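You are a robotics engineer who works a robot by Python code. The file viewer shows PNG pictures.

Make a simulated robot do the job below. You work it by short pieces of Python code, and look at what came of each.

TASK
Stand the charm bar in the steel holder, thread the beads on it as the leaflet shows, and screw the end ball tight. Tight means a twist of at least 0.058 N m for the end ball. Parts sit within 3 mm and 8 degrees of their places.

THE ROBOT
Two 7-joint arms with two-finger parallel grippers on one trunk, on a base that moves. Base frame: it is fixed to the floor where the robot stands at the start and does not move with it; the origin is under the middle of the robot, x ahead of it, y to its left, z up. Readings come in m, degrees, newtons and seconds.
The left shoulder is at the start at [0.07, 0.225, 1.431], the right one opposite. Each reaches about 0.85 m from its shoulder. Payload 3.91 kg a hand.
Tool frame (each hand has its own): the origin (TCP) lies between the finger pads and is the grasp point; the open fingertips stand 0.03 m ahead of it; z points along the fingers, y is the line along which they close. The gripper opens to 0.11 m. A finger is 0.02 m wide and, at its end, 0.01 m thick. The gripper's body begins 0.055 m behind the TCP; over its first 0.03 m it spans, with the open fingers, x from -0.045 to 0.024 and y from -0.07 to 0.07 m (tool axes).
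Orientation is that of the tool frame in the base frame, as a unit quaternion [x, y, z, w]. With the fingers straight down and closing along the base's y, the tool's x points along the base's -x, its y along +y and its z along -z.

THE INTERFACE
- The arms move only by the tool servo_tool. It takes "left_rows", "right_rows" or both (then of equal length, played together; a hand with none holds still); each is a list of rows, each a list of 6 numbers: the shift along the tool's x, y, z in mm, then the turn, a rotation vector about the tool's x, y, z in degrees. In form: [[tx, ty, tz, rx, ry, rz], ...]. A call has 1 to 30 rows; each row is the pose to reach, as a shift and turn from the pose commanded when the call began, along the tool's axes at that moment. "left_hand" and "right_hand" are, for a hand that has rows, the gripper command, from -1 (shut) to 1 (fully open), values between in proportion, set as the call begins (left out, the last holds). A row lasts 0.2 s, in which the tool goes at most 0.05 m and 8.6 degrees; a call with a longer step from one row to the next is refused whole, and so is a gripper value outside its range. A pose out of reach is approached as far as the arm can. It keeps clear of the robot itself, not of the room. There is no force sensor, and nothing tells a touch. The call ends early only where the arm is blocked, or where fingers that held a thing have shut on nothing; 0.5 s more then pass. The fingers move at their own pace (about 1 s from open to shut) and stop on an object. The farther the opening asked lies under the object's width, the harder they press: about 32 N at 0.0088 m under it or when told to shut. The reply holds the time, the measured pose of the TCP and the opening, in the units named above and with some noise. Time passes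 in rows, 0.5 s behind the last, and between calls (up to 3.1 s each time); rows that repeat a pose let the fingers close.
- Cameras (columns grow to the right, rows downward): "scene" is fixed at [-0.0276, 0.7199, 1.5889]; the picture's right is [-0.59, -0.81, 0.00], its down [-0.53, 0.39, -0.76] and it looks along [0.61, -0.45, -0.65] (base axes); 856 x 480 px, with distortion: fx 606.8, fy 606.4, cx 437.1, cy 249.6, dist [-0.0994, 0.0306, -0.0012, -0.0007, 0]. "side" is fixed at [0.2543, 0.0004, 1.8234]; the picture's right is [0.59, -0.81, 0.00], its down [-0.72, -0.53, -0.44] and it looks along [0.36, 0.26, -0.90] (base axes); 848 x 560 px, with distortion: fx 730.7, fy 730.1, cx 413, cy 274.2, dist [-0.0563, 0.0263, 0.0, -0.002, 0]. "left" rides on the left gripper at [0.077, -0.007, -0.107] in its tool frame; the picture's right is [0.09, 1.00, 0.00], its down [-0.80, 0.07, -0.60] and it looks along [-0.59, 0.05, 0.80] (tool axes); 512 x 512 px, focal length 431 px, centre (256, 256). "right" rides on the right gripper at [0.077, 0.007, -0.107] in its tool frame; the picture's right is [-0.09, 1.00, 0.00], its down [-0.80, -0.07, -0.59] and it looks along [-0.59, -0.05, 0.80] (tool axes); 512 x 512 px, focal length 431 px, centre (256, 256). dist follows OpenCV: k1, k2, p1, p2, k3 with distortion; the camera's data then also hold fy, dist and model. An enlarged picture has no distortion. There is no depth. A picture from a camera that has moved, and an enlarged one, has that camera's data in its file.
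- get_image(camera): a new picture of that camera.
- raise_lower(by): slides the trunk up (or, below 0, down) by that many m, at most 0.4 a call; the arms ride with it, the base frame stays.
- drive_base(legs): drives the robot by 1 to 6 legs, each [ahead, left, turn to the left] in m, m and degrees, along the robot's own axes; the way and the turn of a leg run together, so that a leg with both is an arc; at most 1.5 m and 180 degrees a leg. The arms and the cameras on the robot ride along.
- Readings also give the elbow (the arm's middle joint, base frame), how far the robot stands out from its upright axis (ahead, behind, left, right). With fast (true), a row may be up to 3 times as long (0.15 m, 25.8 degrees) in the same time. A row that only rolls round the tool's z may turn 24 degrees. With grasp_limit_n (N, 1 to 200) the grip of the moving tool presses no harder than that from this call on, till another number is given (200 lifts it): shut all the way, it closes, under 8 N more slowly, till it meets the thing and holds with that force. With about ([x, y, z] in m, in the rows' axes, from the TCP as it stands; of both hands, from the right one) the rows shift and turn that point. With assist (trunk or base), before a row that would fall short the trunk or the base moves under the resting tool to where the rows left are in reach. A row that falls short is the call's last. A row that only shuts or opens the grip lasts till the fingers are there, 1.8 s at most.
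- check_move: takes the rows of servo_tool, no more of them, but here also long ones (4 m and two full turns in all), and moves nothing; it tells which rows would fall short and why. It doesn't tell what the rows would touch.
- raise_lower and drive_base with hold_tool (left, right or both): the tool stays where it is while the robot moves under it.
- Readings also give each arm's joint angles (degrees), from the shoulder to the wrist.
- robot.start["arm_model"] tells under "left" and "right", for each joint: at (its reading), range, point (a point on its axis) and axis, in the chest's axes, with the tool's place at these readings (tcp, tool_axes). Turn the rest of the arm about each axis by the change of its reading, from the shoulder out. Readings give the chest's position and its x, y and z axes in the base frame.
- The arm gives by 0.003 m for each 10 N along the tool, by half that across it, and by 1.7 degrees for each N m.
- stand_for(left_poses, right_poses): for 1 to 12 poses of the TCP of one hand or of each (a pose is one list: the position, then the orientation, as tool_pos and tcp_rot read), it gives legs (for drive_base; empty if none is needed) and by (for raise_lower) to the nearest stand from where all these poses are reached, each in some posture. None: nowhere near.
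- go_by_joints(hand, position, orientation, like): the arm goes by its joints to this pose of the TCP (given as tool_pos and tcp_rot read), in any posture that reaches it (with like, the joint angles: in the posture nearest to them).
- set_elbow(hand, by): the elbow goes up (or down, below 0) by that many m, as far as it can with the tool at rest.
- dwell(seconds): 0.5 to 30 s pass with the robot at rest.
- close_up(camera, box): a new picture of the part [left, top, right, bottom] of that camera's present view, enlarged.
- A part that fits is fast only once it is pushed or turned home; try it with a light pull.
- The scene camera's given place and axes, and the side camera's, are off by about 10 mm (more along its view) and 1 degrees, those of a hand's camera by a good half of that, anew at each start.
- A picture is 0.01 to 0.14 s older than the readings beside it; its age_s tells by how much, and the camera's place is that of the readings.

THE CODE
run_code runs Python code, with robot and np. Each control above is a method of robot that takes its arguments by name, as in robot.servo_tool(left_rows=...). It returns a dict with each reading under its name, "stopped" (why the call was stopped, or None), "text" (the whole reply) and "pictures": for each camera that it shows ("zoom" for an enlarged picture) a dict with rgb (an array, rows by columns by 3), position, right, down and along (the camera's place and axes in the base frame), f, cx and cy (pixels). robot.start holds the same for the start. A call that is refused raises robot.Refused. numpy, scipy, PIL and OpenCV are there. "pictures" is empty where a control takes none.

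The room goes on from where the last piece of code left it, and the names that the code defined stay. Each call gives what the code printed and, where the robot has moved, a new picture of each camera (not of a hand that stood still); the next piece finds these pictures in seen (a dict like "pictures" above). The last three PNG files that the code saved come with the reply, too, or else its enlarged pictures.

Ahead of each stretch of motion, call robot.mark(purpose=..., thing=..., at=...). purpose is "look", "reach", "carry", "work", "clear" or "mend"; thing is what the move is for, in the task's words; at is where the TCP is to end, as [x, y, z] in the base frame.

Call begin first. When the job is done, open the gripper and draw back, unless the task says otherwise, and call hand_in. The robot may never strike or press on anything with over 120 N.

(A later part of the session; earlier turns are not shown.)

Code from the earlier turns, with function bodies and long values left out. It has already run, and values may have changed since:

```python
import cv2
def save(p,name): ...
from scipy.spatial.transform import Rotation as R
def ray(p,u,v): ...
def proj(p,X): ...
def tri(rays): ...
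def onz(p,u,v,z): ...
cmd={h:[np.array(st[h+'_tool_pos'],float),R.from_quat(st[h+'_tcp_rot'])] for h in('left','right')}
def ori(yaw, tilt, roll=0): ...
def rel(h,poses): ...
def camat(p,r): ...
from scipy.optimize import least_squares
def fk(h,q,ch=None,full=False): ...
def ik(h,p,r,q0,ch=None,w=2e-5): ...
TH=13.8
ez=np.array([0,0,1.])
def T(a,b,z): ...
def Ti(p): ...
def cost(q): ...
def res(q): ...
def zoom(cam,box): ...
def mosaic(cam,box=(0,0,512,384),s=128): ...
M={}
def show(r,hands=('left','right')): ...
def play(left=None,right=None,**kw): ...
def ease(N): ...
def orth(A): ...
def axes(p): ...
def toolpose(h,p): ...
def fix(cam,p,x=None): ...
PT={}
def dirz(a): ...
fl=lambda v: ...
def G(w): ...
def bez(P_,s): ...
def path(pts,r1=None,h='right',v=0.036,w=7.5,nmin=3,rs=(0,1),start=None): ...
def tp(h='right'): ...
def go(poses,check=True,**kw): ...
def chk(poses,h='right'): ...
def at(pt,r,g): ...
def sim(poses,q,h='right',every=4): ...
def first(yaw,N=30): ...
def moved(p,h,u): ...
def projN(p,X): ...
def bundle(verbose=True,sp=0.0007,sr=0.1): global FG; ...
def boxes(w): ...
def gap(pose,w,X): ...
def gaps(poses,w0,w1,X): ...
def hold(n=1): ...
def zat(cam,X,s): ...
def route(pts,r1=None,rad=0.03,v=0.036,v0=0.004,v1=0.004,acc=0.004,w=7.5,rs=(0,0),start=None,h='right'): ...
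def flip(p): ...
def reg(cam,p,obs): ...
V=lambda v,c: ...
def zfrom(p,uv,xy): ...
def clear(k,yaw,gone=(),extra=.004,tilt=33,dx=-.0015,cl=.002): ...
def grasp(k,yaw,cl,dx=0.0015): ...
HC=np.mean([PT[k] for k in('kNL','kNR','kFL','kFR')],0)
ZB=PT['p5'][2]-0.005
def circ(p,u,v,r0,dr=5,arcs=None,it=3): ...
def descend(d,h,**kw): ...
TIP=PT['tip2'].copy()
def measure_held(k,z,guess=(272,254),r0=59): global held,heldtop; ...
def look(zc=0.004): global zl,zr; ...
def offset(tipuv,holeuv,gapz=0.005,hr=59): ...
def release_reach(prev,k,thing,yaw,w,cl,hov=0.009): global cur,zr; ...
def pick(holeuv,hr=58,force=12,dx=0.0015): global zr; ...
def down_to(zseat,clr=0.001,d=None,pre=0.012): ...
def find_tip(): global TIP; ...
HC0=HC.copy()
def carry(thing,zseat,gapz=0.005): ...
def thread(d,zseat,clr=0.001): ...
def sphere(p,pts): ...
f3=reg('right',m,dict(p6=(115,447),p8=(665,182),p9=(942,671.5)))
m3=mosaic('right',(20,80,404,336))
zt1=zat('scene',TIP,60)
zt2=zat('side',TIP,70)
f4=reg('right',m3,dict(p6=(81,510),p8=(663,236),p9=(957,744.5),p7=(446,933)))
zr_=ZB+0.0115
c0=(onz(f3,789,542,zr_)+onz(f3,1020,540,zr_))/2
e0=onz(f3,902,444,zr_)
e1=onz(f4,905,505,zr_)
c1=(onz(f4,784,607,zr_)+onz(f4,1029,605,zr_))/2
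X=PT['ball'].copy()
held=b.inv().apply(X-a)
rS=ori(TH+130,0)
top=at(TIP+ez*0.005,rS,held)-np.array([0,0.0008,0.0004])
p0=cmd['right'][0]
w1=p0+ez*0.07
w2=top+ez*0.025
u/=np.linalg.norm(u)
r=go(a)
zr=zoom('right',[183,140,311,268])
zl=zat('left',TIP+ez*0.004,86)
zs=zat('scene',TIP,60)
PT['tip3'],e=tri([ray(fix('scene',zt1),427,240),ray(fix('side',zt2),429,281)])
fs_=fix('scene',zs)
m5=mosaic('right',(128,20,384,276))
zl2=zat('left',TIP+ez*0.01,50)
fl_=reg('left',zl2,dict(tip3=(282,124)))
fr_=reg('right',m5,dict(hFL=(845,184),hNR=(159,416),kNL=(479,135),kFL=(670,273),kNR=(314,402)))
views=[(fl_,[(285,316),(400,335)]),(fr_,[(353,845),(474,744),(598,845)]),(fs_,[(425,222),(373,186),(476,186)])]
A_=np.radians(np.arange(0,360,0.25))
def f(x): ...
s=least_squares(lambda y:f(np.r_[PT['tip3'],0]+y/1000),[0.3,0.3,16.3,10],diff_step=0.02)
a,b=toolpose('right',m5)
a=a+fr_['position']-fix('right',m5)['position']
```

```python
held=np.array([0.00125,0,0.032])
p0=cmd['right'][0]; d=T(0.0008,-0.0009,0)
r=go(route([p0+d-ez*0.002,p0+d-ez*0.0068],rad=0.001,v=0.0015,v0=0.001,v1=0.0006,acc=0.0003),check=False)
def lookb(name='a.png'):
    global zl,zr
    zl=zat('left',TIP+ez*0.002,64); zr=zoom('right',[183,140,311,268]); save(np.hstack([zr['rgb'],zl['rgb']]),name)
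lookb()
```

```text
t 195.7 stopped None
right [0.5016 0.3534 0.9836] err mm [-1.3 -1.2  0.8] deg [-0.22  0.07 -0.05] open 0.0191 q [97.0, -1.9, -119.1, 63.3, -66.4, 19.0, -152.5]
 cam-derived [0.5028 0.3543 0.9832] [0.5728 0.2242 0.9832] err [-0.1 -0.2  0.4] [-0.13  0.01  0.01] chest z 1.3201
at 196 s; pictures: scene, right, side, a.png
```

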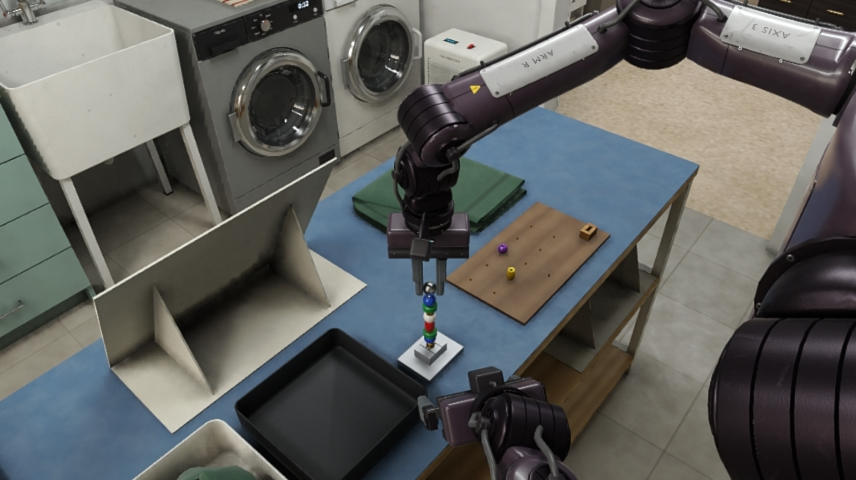

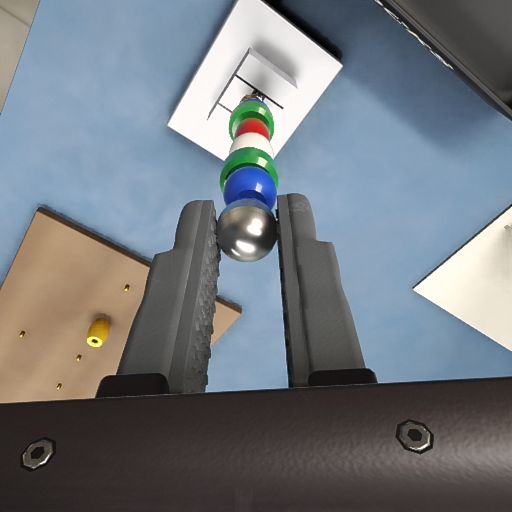

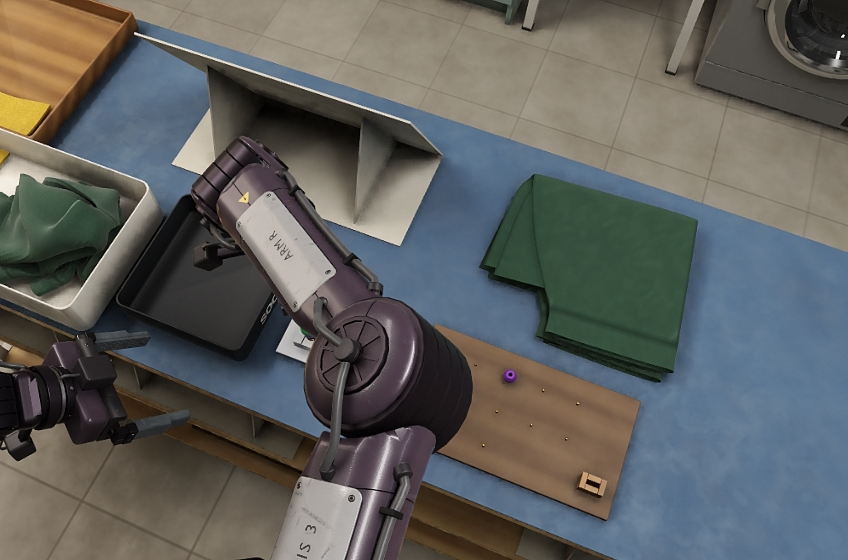

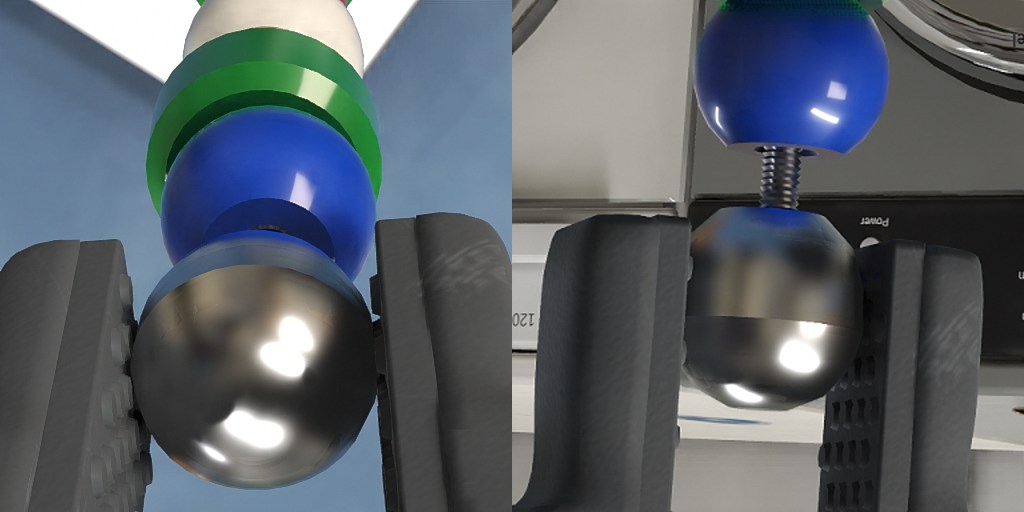

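```python
def spin(ang,dz,shift=np.zeros(3),off=np.zeros(3),step=20,pre=0,**kw):
    p0,r0=cmd['right']; c0=p0+r0.apply(off)
    for N in range(2,31-pre):
        s=np.arange(1,N+1)/N; e=0.6*s+0.4*(3*s*s-2*s**3)
        if abs(ang)*np.diff(np.r_[0,e]).max()<=step: break
    rows=[[0.]*6]*pre
    for x in e:
        r1=r0*R.from_euler('z',ang*x,degrees=True); p=c0+shift*min(1,3*x)-ez*dz*x-r1.apply(off)
        rows=rows+[fl(np.r_[r0.inv().apply(p-p0)*1000,0,0,ang*x])]
    r=robot.servo_tool(right_rows=rows,**kw); cmd['right']=[p,r1]; show(r,['right'])
    print([l for l in r['text'].split('\n') if 'allow' in l or 'short' in l or 'block' in l]); return r
robot.mark(purpose='work',thing='end ball',at=fl(cmd['right'][0]-ez*0.001))
r=spin(305,0.0012,shift=np.array([0,0.0009,0]),off=np.array([0.00125,0,0]),step=15)
lookb()
```

```text
t 201.2 stopped None
right [0.5024 0.3571 0.9822] err mm [-0.7  0.5  0.6] deg [-0.13  0.09  0.09] open 0.0191 q [91.8, -1.0, -110.1, 59.3, -73.4, 11.5, 146.7]
["right joints allow a turn about the tool's z of: [30.0, -340.0]"]
at 201 s; pictures: scene, right, side, a.png
```

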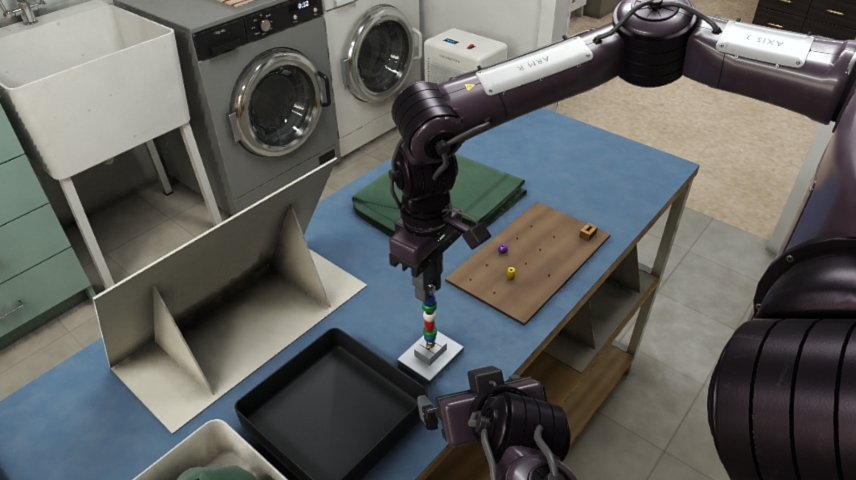

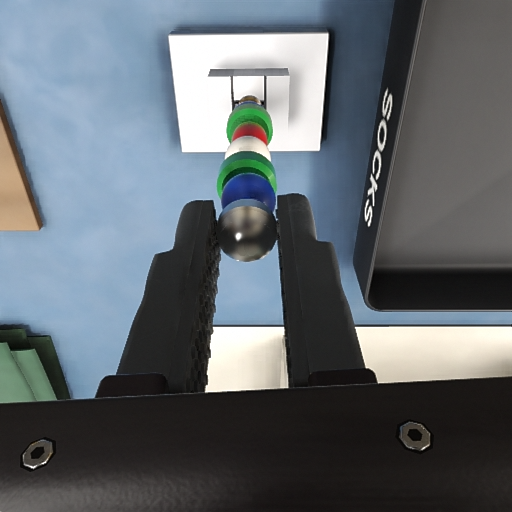

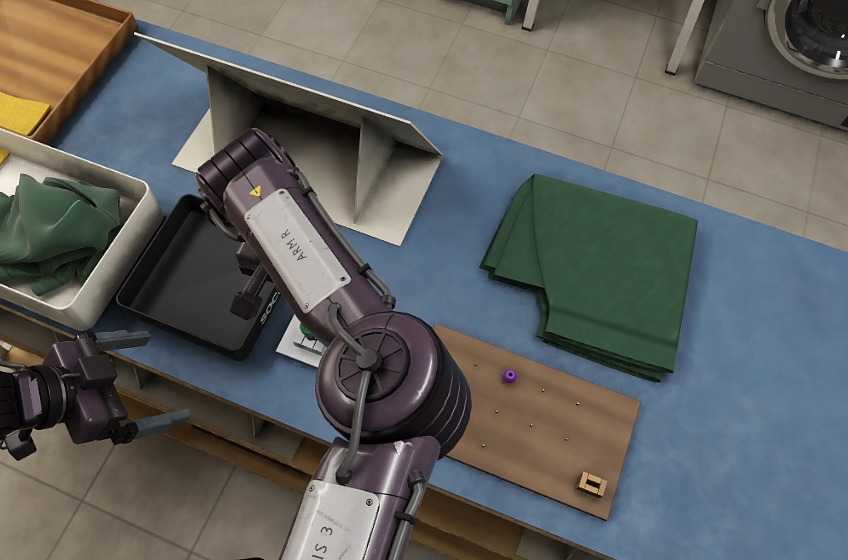

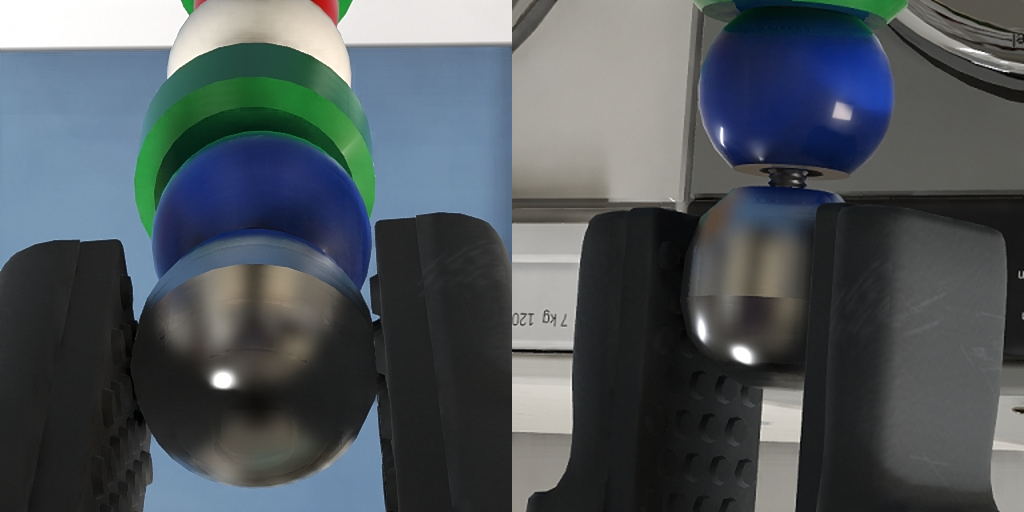

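```python
z1=zat('left',HC+ez*.008,86); z2=zat('scene',HC0+ez*.008,60); save(np.hstack([flip(z1),flip(M['L7'])]),'a.png'); save(z2,'b.png')
```

```text
at 201 s; pictures: a.png, b.png
```

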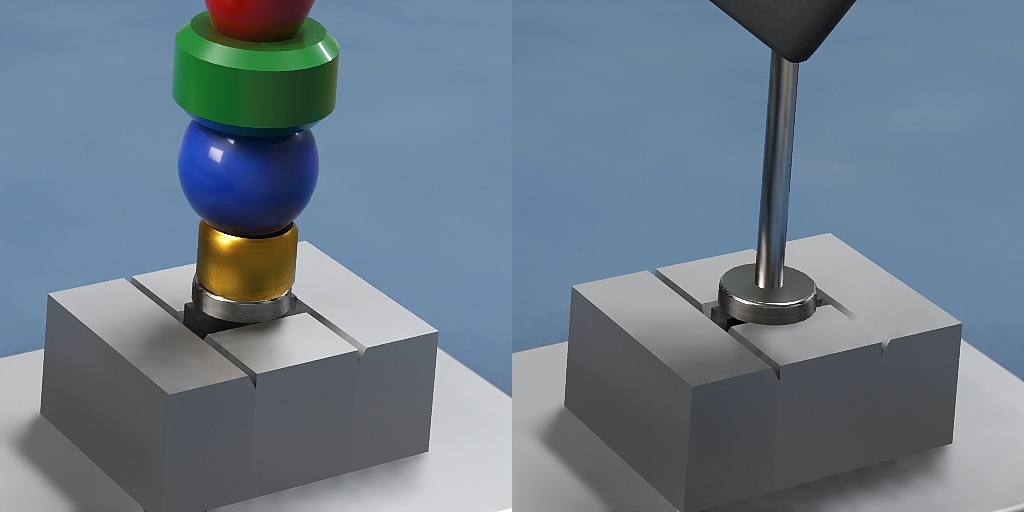

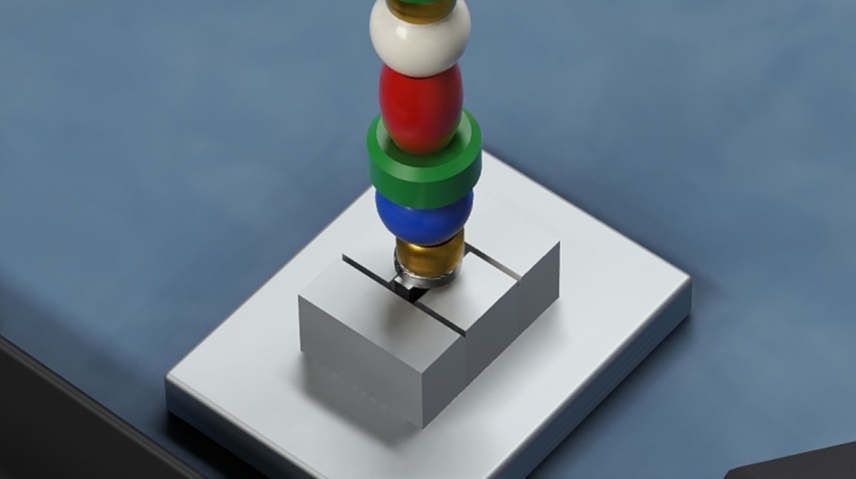

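```python
off=np.array([0.00125,0,0])
r=spin(12,0.0022,off=off,step=4)
r=spin(-290,0.0,shift=cmd['right'][1].apply(off),step=23,pre=1,right_hand=G(0.032))
lookb(); z1=zat('left',HC+ez*.008,86); save(np.hstack([flip(z1),flip(M['L7'])]),'b.png')
```

```text
t 203.0 stopped None
right [0.5024 0.3571 0.9798] err mm [-0.8  0.7  0.4] deg [-0.36  0.21  0.08] open 0.0191 q [90.1, -0.8, -107.6, 58.0, -75.2, 9.2, 157.1]
["right joints allow a turn about the tool's z of: [20.0, -360.0]"]
t 207.1 stopped None
right [0.5018 0.3556 0.9785] err mm [-0.1 -0.6 -0.9] deg [-0.2   0.12  0.02] open 0.0324 q [102.2, -5.0, -129.5, 66.0, -56.3, 26.8, -118.0]
["right joints allow a turn about the tool's z of: [310.0, -70.0]"]
at 207 s; pictures: scene, right, side, a.png, b.png
```

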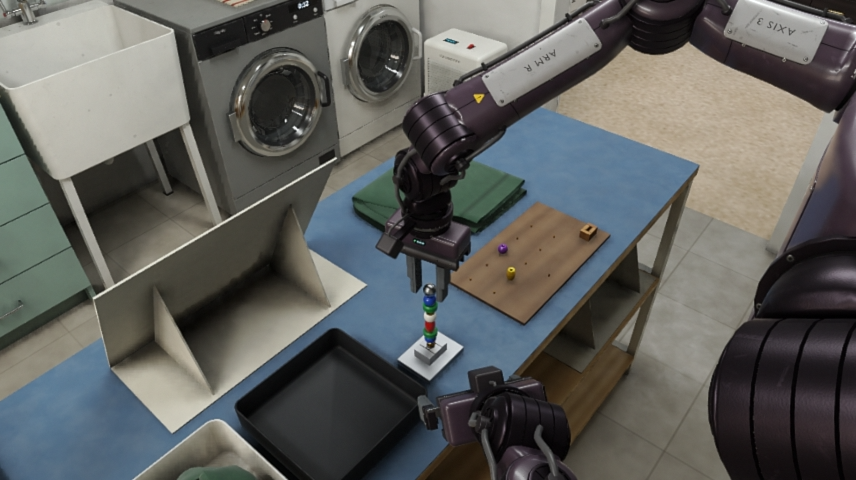

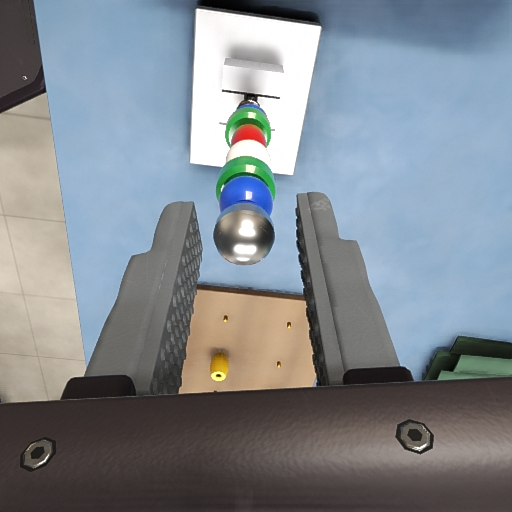

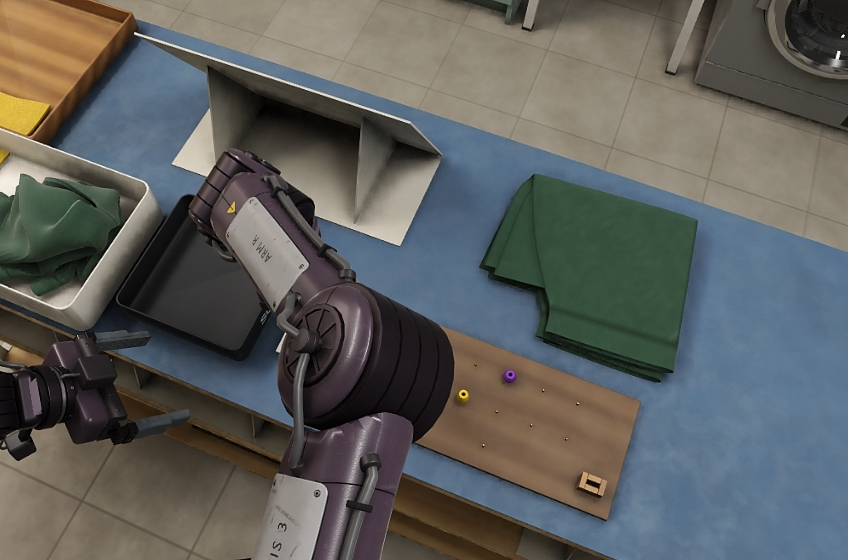

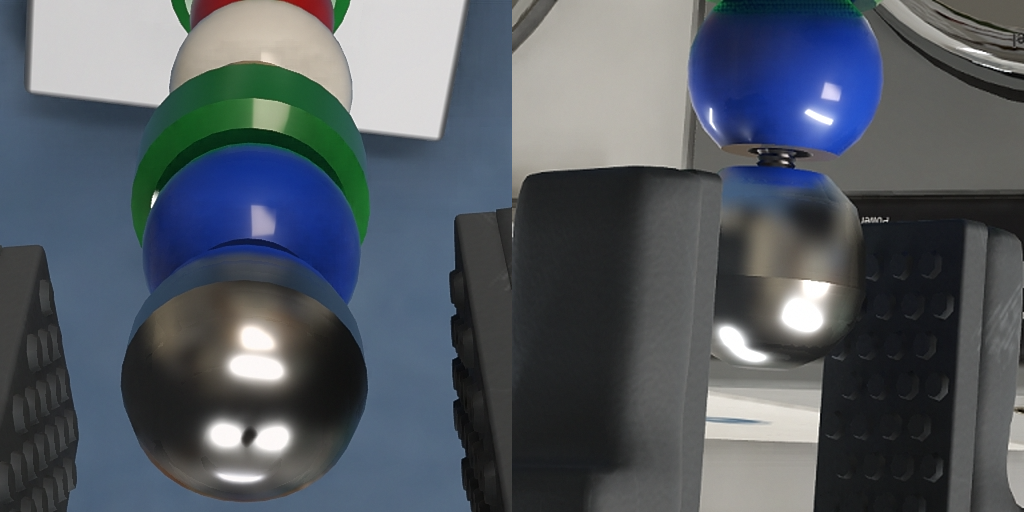

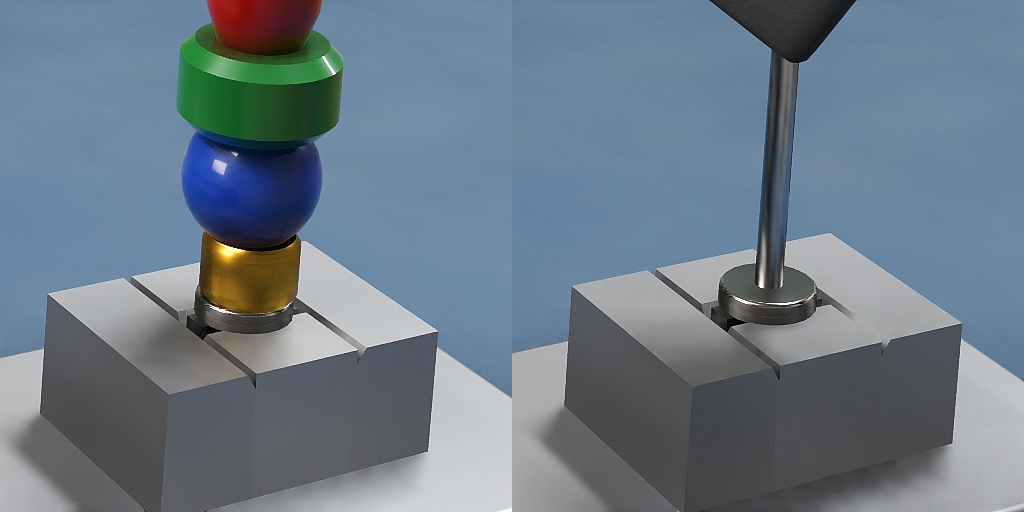

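```python
def gapview():
    z=zat('left',TIP-ez*0.004,40); return z
g0=gapview()
r=go(hold(),check=False,right_hand=-1,grasp_limit_n=9)
zr0=zoom('right',[204,188,290,274])
r=spin(138,0.0007,step=15)
g1=gapview(); zr1=zoom('right',[204,188,290,274])
save(np.vstack([np.hstack([flip(g0),flip(g1)]),np.hstack([zr0['rgb'],zr1['rgb']])]),'a.png')
z2=zat('scene',HC0+ez*.008,60); save(z2,'b.png')
```

```text
t 208.6 stopped None
right [0.5025 0.3566 0.9787] err mm [ 0.6  0.4 -0.7] deg [-0.1   0.06  0.02] open 0.0191 q [102.3, -5.0, -129.5, 66.2, -56.2, 26.6, -117.9]
 cam-derived [0.5023 0.3551 0.9796] [0.5725 0.2251 0.9796] err [ 0.4 -1.1  0.2] [-0.08  0.06  0.13] chest z 1.3203
t 211.7 stopped None
right [0.5027 0.3566 0.9784] err mm [ 0.8  0.4 -0.3] deg [ 0.13  0.09 -0.  ] open 0.0191 q [91.6, -0.3, -109.8, 60.2, -73.2, 11.0, 7.0]
["right joints allow a turn about the tool's z of: [170.0, -200.0]"]
at 212 s; pictures: scene, right, side, a.png, b.png
```

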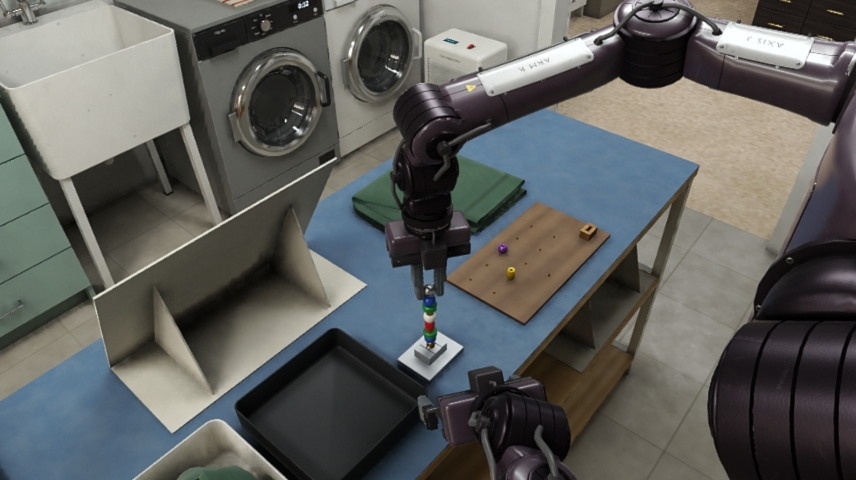

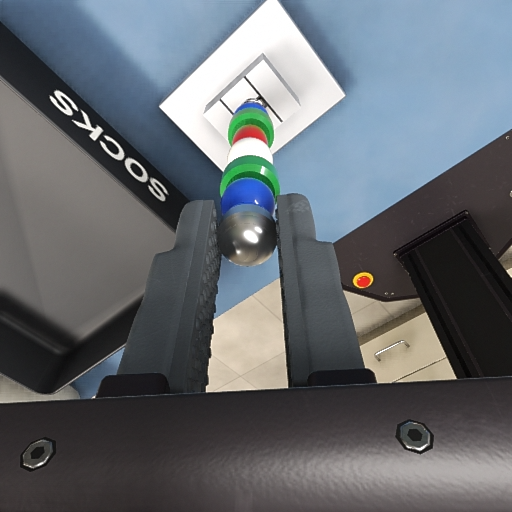

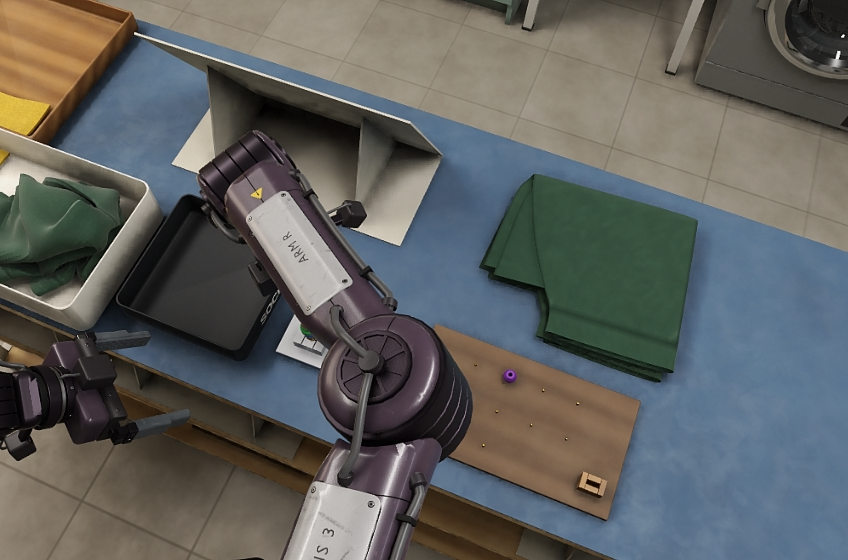

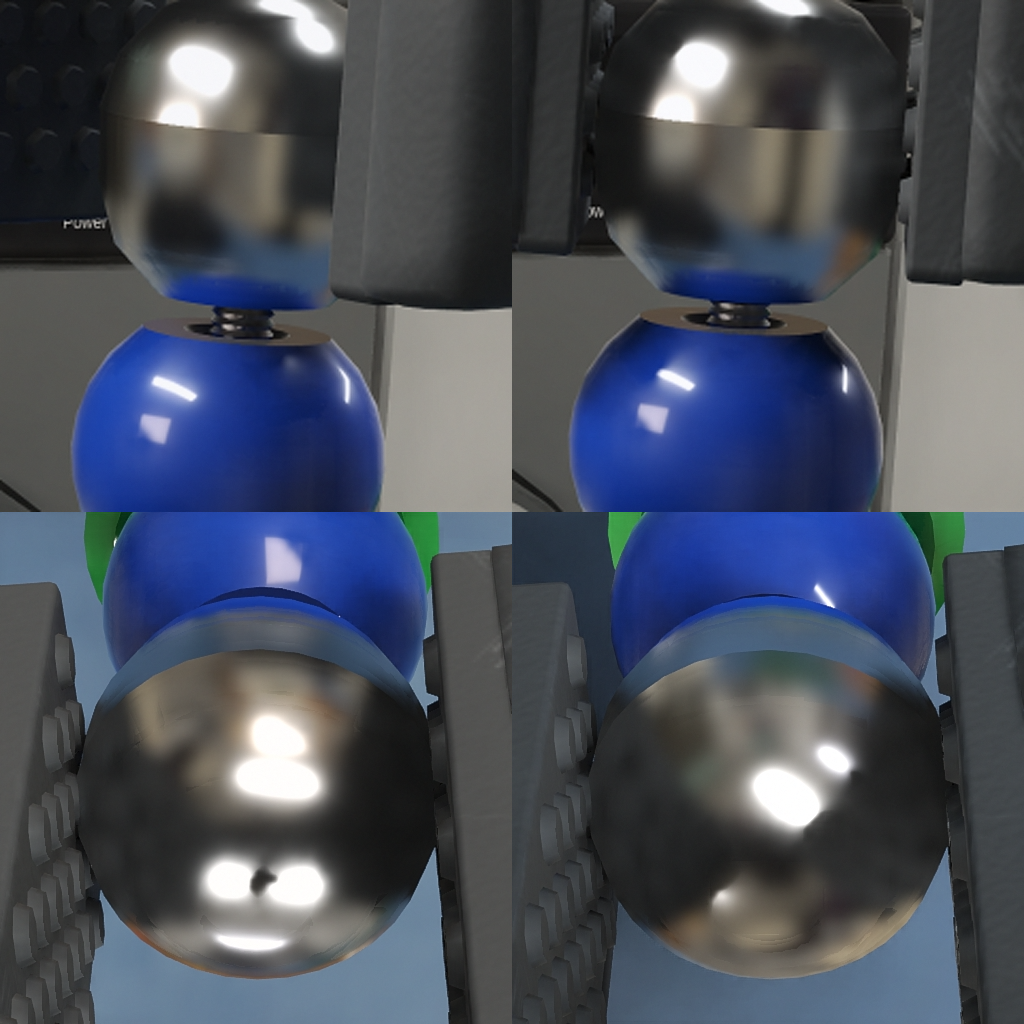

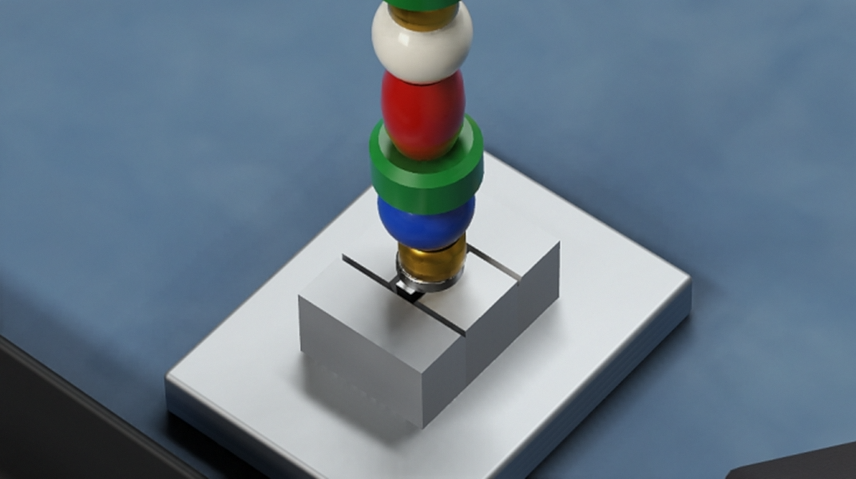

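```python
def holder_moved():
    z=zat('scene',HC0+ez*.008,60); out=[]
    for u,v in((166,378),(691,277),(421,400)):
        t=M['S7']['rgb'][v-22:v+22,u-22:u+22]; w=z['rgb'][v-50:v+50,u-50:u+50]
        mm=cv2.matchTemplate(w,t,cv2.TM_CCOEFF_NORMED); _,sc,_,loc=cv2.minMaxLoc(mm); out.append((loc[0]-28,loc[1]-28,round(sc,2)))
    print('holder px',out); return z,max(np.hypot(a,b) for a,b,c in out)
r=spin(145,0.0006,step=18,right_hand=-1,grasp_limit_n=3)
g2=gapview(); z2,mv=holder_moved()
if mv<3:
    r=spin(-320,0.0,step=23,pre=1,right_hand=G(0.030),grasp_limit_n=12)
    g3=gapview()
save(np.hstack([flip(g2),flip(g3)]),'a.png')
```

```text
t 214.0 stopped None
right [0.5016 0.3557 0.9778] err mm [-0.3 -0.5 -0.3] deg [ 0.01 -0.11 -0.13] open 0.0194 q [90.9, -0.3, -108.9, 59.7, -73.8, 10.0, 151.6]
["right joints allow a turn about the tool's z of: [30.0, -350.0]"]
holder px [(0, 0, 1.0), (0, 0, 1.0), (0, -7, 0.94)]
Traceback (most recent call last):
  File "code85", line 13, in <module>
    save(np.hstack([flip(g2),flip(g3)]),'a.png')
                                  ^^
NameError: name 'g3' is not defined
at 214 s; pictures: scene, right, side, 572_zoom.png, 574_zoom.png
```

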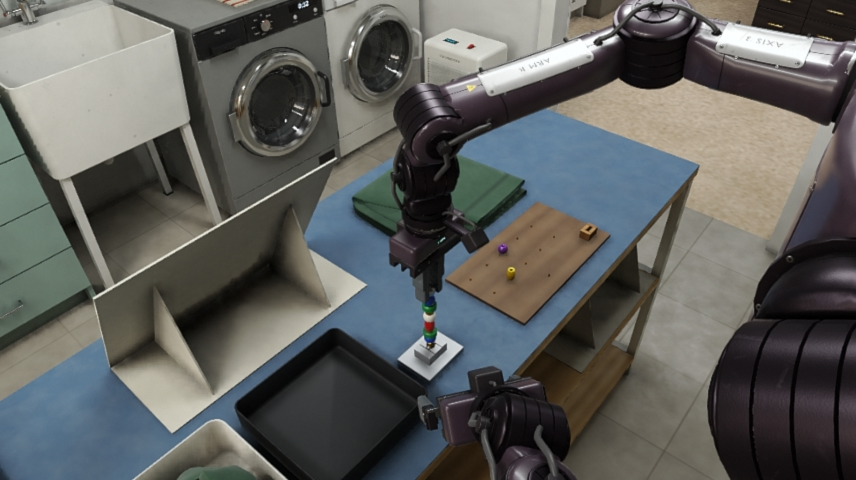

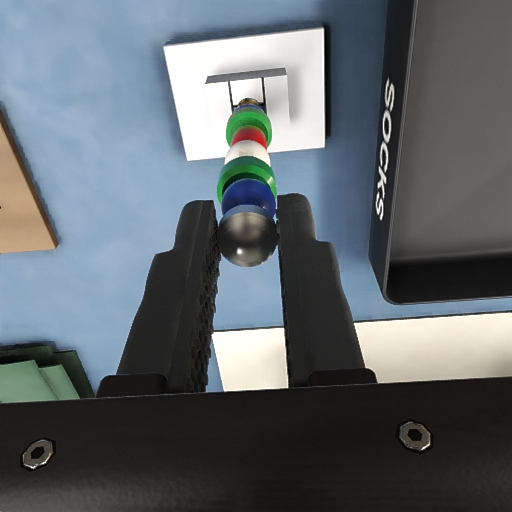

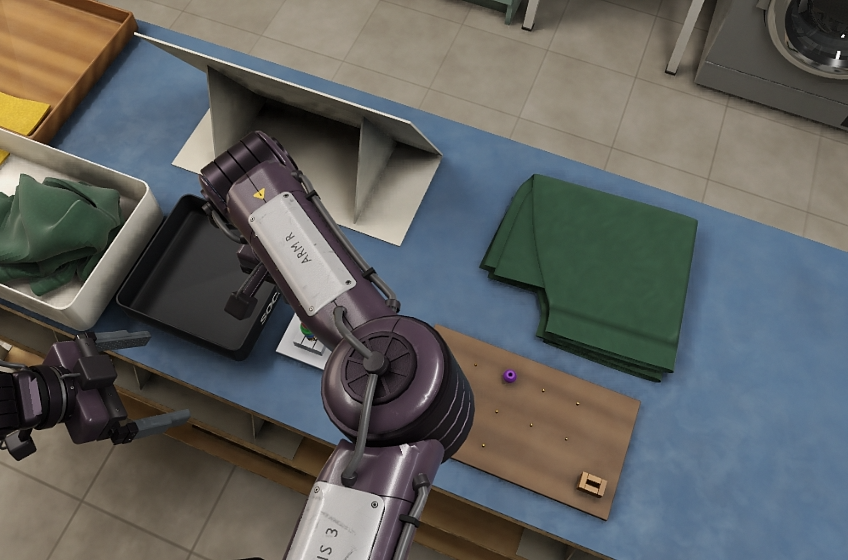

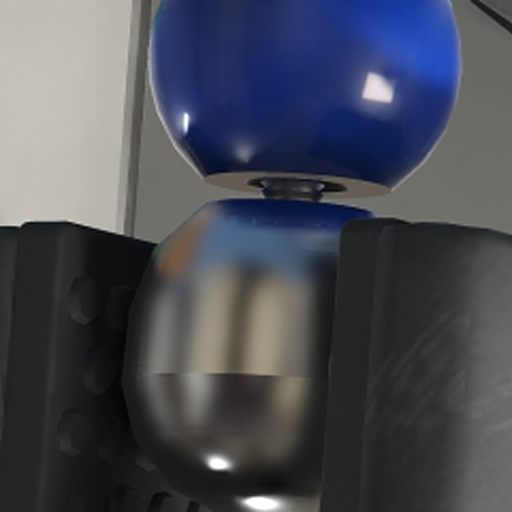

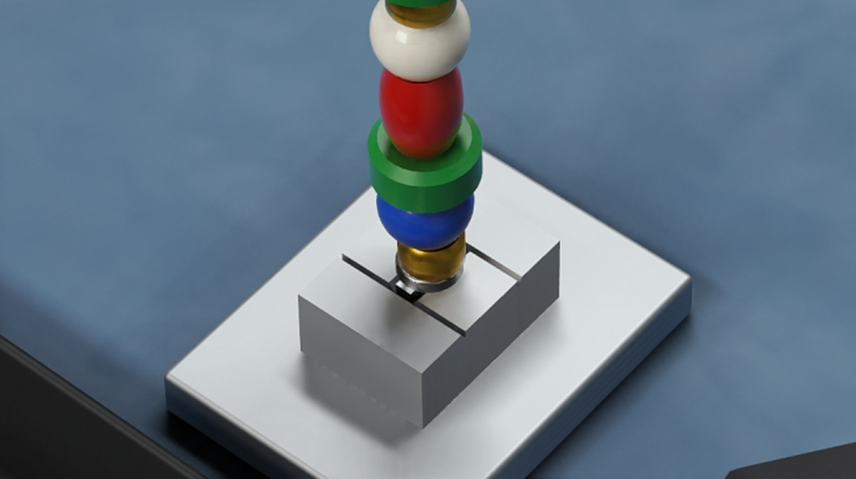

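```python
def holder_moved():
    z=zat('scene',HC0+ez*.008,60); out=[]
    for u,v in((166,378),(691,277)):
        t=M['S7']['rgb'][v-22:v+22,u-22:u+22]; w=z['rgb'][v-70:v+70,u-70:u+70]
        mm=cv2.matchTemplate(w,t,cv2.TM_CCOEFF_NORMED); _,sc,_,loc=cv2.minMaxLoc(mm); out.append((loc[0]-48,loc[1]-48,round(sc,2)))
    print('holder px',out); return z,max(np.hypot(a,b) for a,b,c in out)
r=spin(-320,0.0,step=23,pre=1,right_hand=G(0.030),grasp_limit_n=12)
g3=gapview()
r=go(hold(),check=False,right_hand=-1,grasp_limit_n=3)
assert r['right_opening']<0.0205
r=spin(175,0.0007,step=18)
g4=gapview(); z2,mv=holder_moved()
save(np.hstack([flip(g3),flip(g4)]),'a.png')
```

```text
t 218.5 stopped None
right [0.5008 0.3555 0.9786] err mm [-1.1 -0.7  0.5] deg [-0.14 -0.09 -0.04] open 0.0303 q [103.9, -6.2, -132.8, 67.3, -52.7, 28.7, -152.0]
["right joints allow a turn about the tool's z of: [350.0, -30.0]"]
t 219.8 stopped None
right [0.5008 0.3558 0.9783] err mm [-1.1 -0.4  0.2] deg [-0.25 -0.06 -0.04] open 0.0189 q [103.9, -6.2, -132.8, 67.2, -52.7, 28.7, -152.0]
 cam-derived [0.5011 0.3554 0.9781] [0.5714 0.2256 0.9781] err [-0.8 -0.9  0. ] [-0.34  0.1  -0.11] chest z 1.3197
t 222.6 stopped None
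right [0.5013 0.3558 0.9772] err mm [-0.6 -0.4 -0.2] deg [-0.2   0.15 -0.36] open 0.0189 q [91.8, -1.0, -111.0, 59.4, -72.7, 12.2, 7.3]
["right joints allow a turn about the tool's z of: [170.0, -200.0]"]
holder px [(0, 0, 1.0), (0, 0, 1.0)]
at 223 s; pictures: scene, right, side, a.png
```

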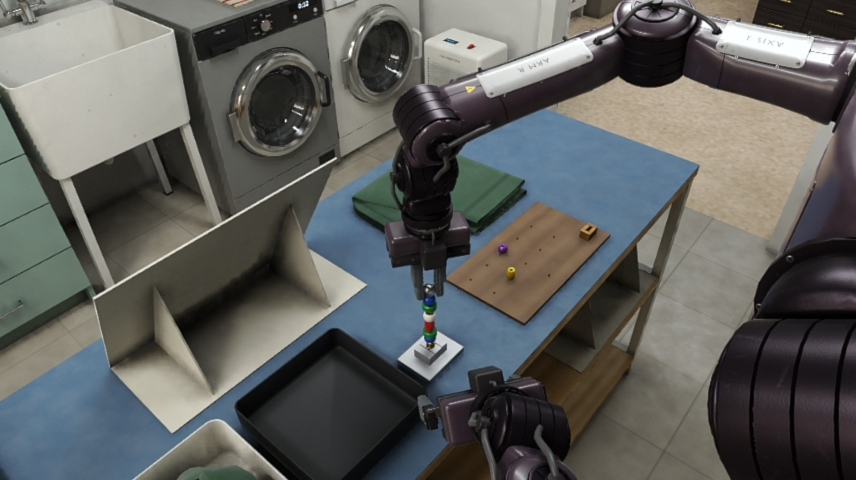

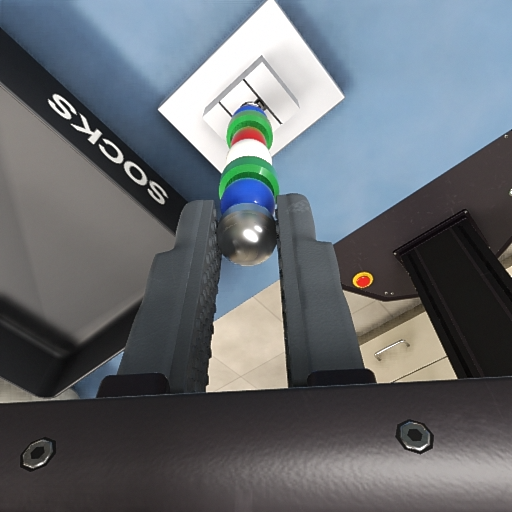

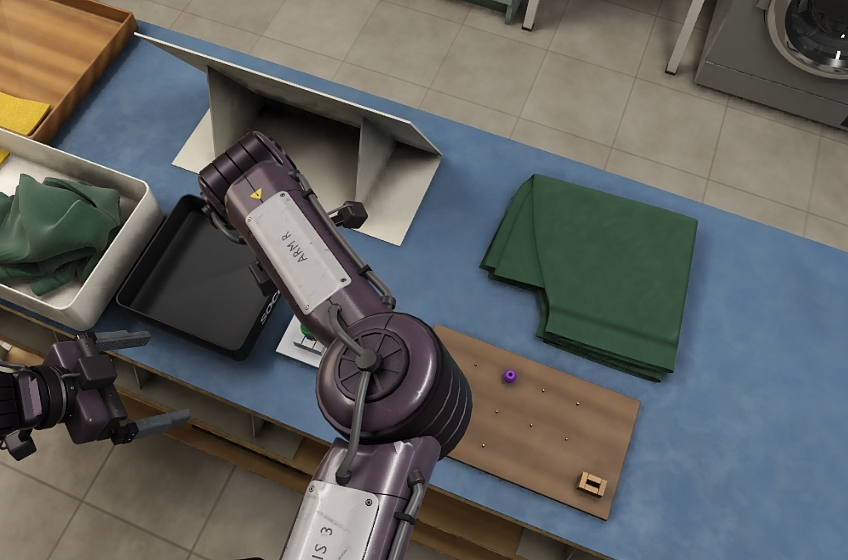

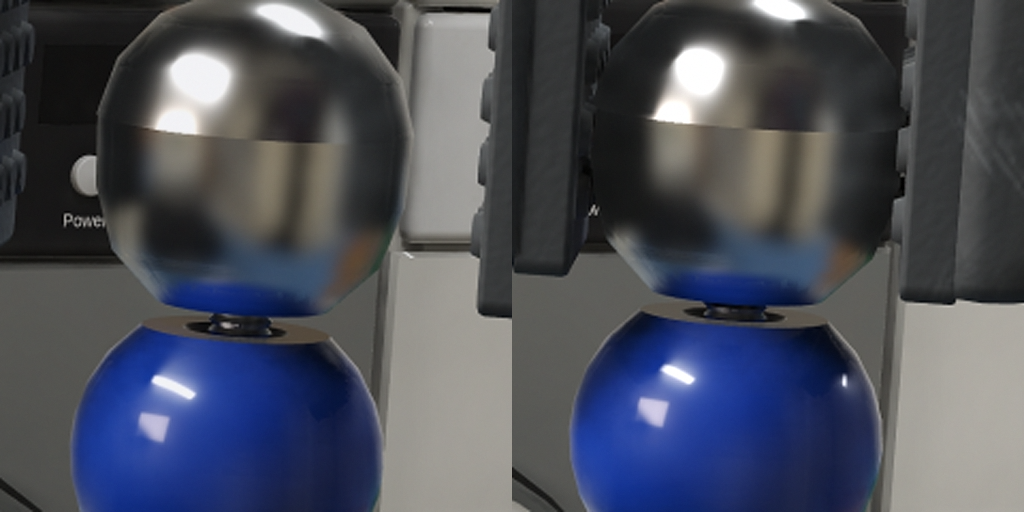

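```python
def edge(im,x0,x1,y0,y1):
    f_=cv2.GaussianBlur(im.astype('f4'),(0,0),1.0); xs=np.arange(x0,x1); ys=[]
    for x in xs:
        g_=np.linalg.norm(f_[y0+1:y1+1,x]-f_[y0-1:y1-1,x],axis=1); i=int(np.clip(g_.argmax(),1,len(g_)-2)); ys.append(y0+i+0.5*(g_[i-1]-g_[i+1])/(g_[i-1]-2*g_[i]+g_[i+1]-1e-9))
    xc=xs.mean(); s=least_squares(lambda q:q[0]+q[1]*(xs-xc)+q[2]*(xs-xc)**2-np.array(ys),[np.median(ys),0.05,0],loss='cauchy',f_scale=.5); return s.x[0],s.x[1]
def gapm(g_,xb,yb,xr,yr):
    im=flip(g_); a=edge(im,xr-90,xr+90,yr-16,yr+10); b=edge(im,xb-60,xb+60,yb-4,yb+10); print('ring %.1f slope %.3f  blue near edge %.1f slope %.3f  dist %.1f'%(a[0],a[1],b[0],b[1],b[0]-a[0]))
gapm(g0,235,342,258,131); gapm(g1,222,332,240,127); gapm(g2,213,338,232,138); gapm(g3,235,340,256,139); gapm(g4,222,327,240,129)
save(np.hstack([cv2.resize(flip(x)[270:360,120:350],None,fx=2,fy=4,interpolation=cv2.INTER_CUBIC) for x in(g0,g1,g3,g4)]),'a.png')
z1=zat('left',HC+ez*.004,60); save(np.hstack([flip(z1),zoom('right',[204,188,290,274])['rgb']]),'b.png')
```

```text
ring 132.7 slope 0.072  blue near edge 338.5 slope 0.013  dist 205.8
ring 126.9 slope 0.063  blue near edge 327.9 slope -0.005  dist 201.0
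ring 135.7 slope 0.063  blue near edge 338.2 slope 0.065  dist 202.5
ring 139.6 slope 0.070  blue near edge 336.7 slope 0.004  dist 197.1
ring 128.5 slope 0.065  blue near edge 325.5 slope 0.061  dist 197.0
at 223 s; pictures: a.png, b.png
```

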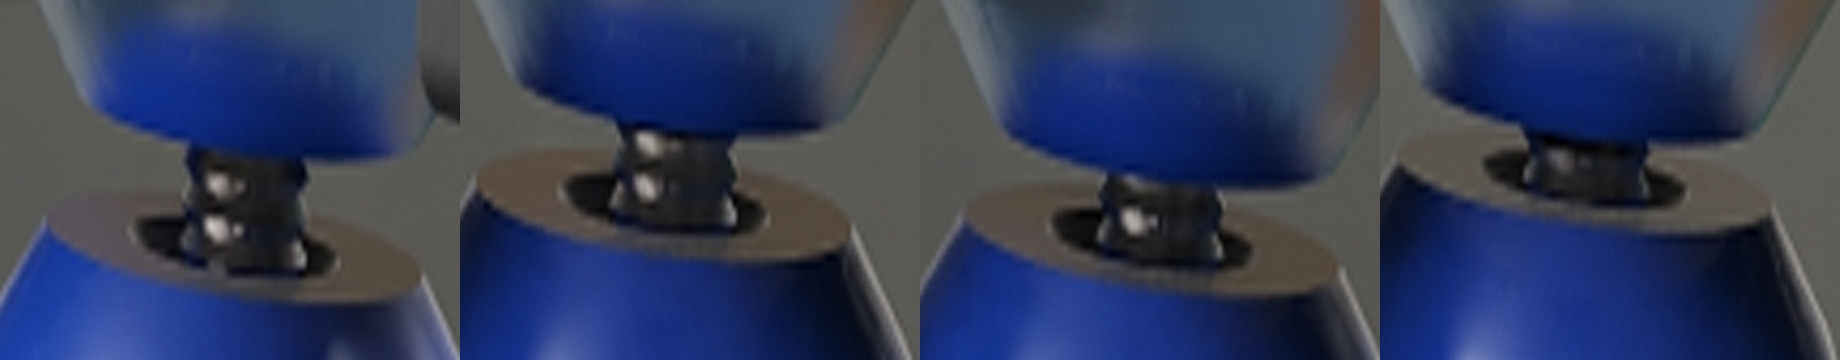

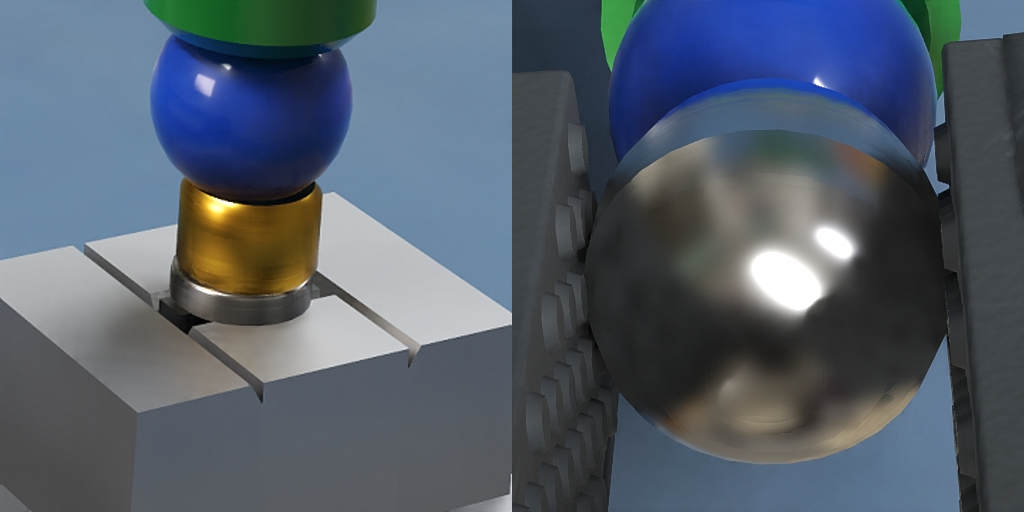

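```python
def strip(L_): save(np.hstack([cv2.resize(flip(x)[270:360,120:350],None,fx=2,fy=4,interpolation=cv2.INTER_CUBIC) for x in L_]),'a.png')
zr4=zoom('right',[204,188,290,274])
r=spin(145,0.0003,step=18)
g5=gapview(); z2,mv=holder_moved(); zr5=zoom('right',[204,188,290,274]); assert mv<4
strip([g3,g4,g5]); save(np.hstack([zr4['rgb'],zr5['rgb']]),'b.png')
```

```text
t 225.0 stopped None
right [0.5001 0.3555 0.9765] err mm [-1.8 -0.7 -0.6] deg [-0.27  0.31 -0.02] open 0.0191 q [90.3, -0.7, -108.3, 58.6, -74.5, 9.7, 150.7]
["right joints allow a turn about the tool's z of: [30.0, -350.0]"]
holder px [(0, 0, 1.0), (0, 0, 1.0)]
at 225 s; pictures: scene, right, side, a.png, b.png
```

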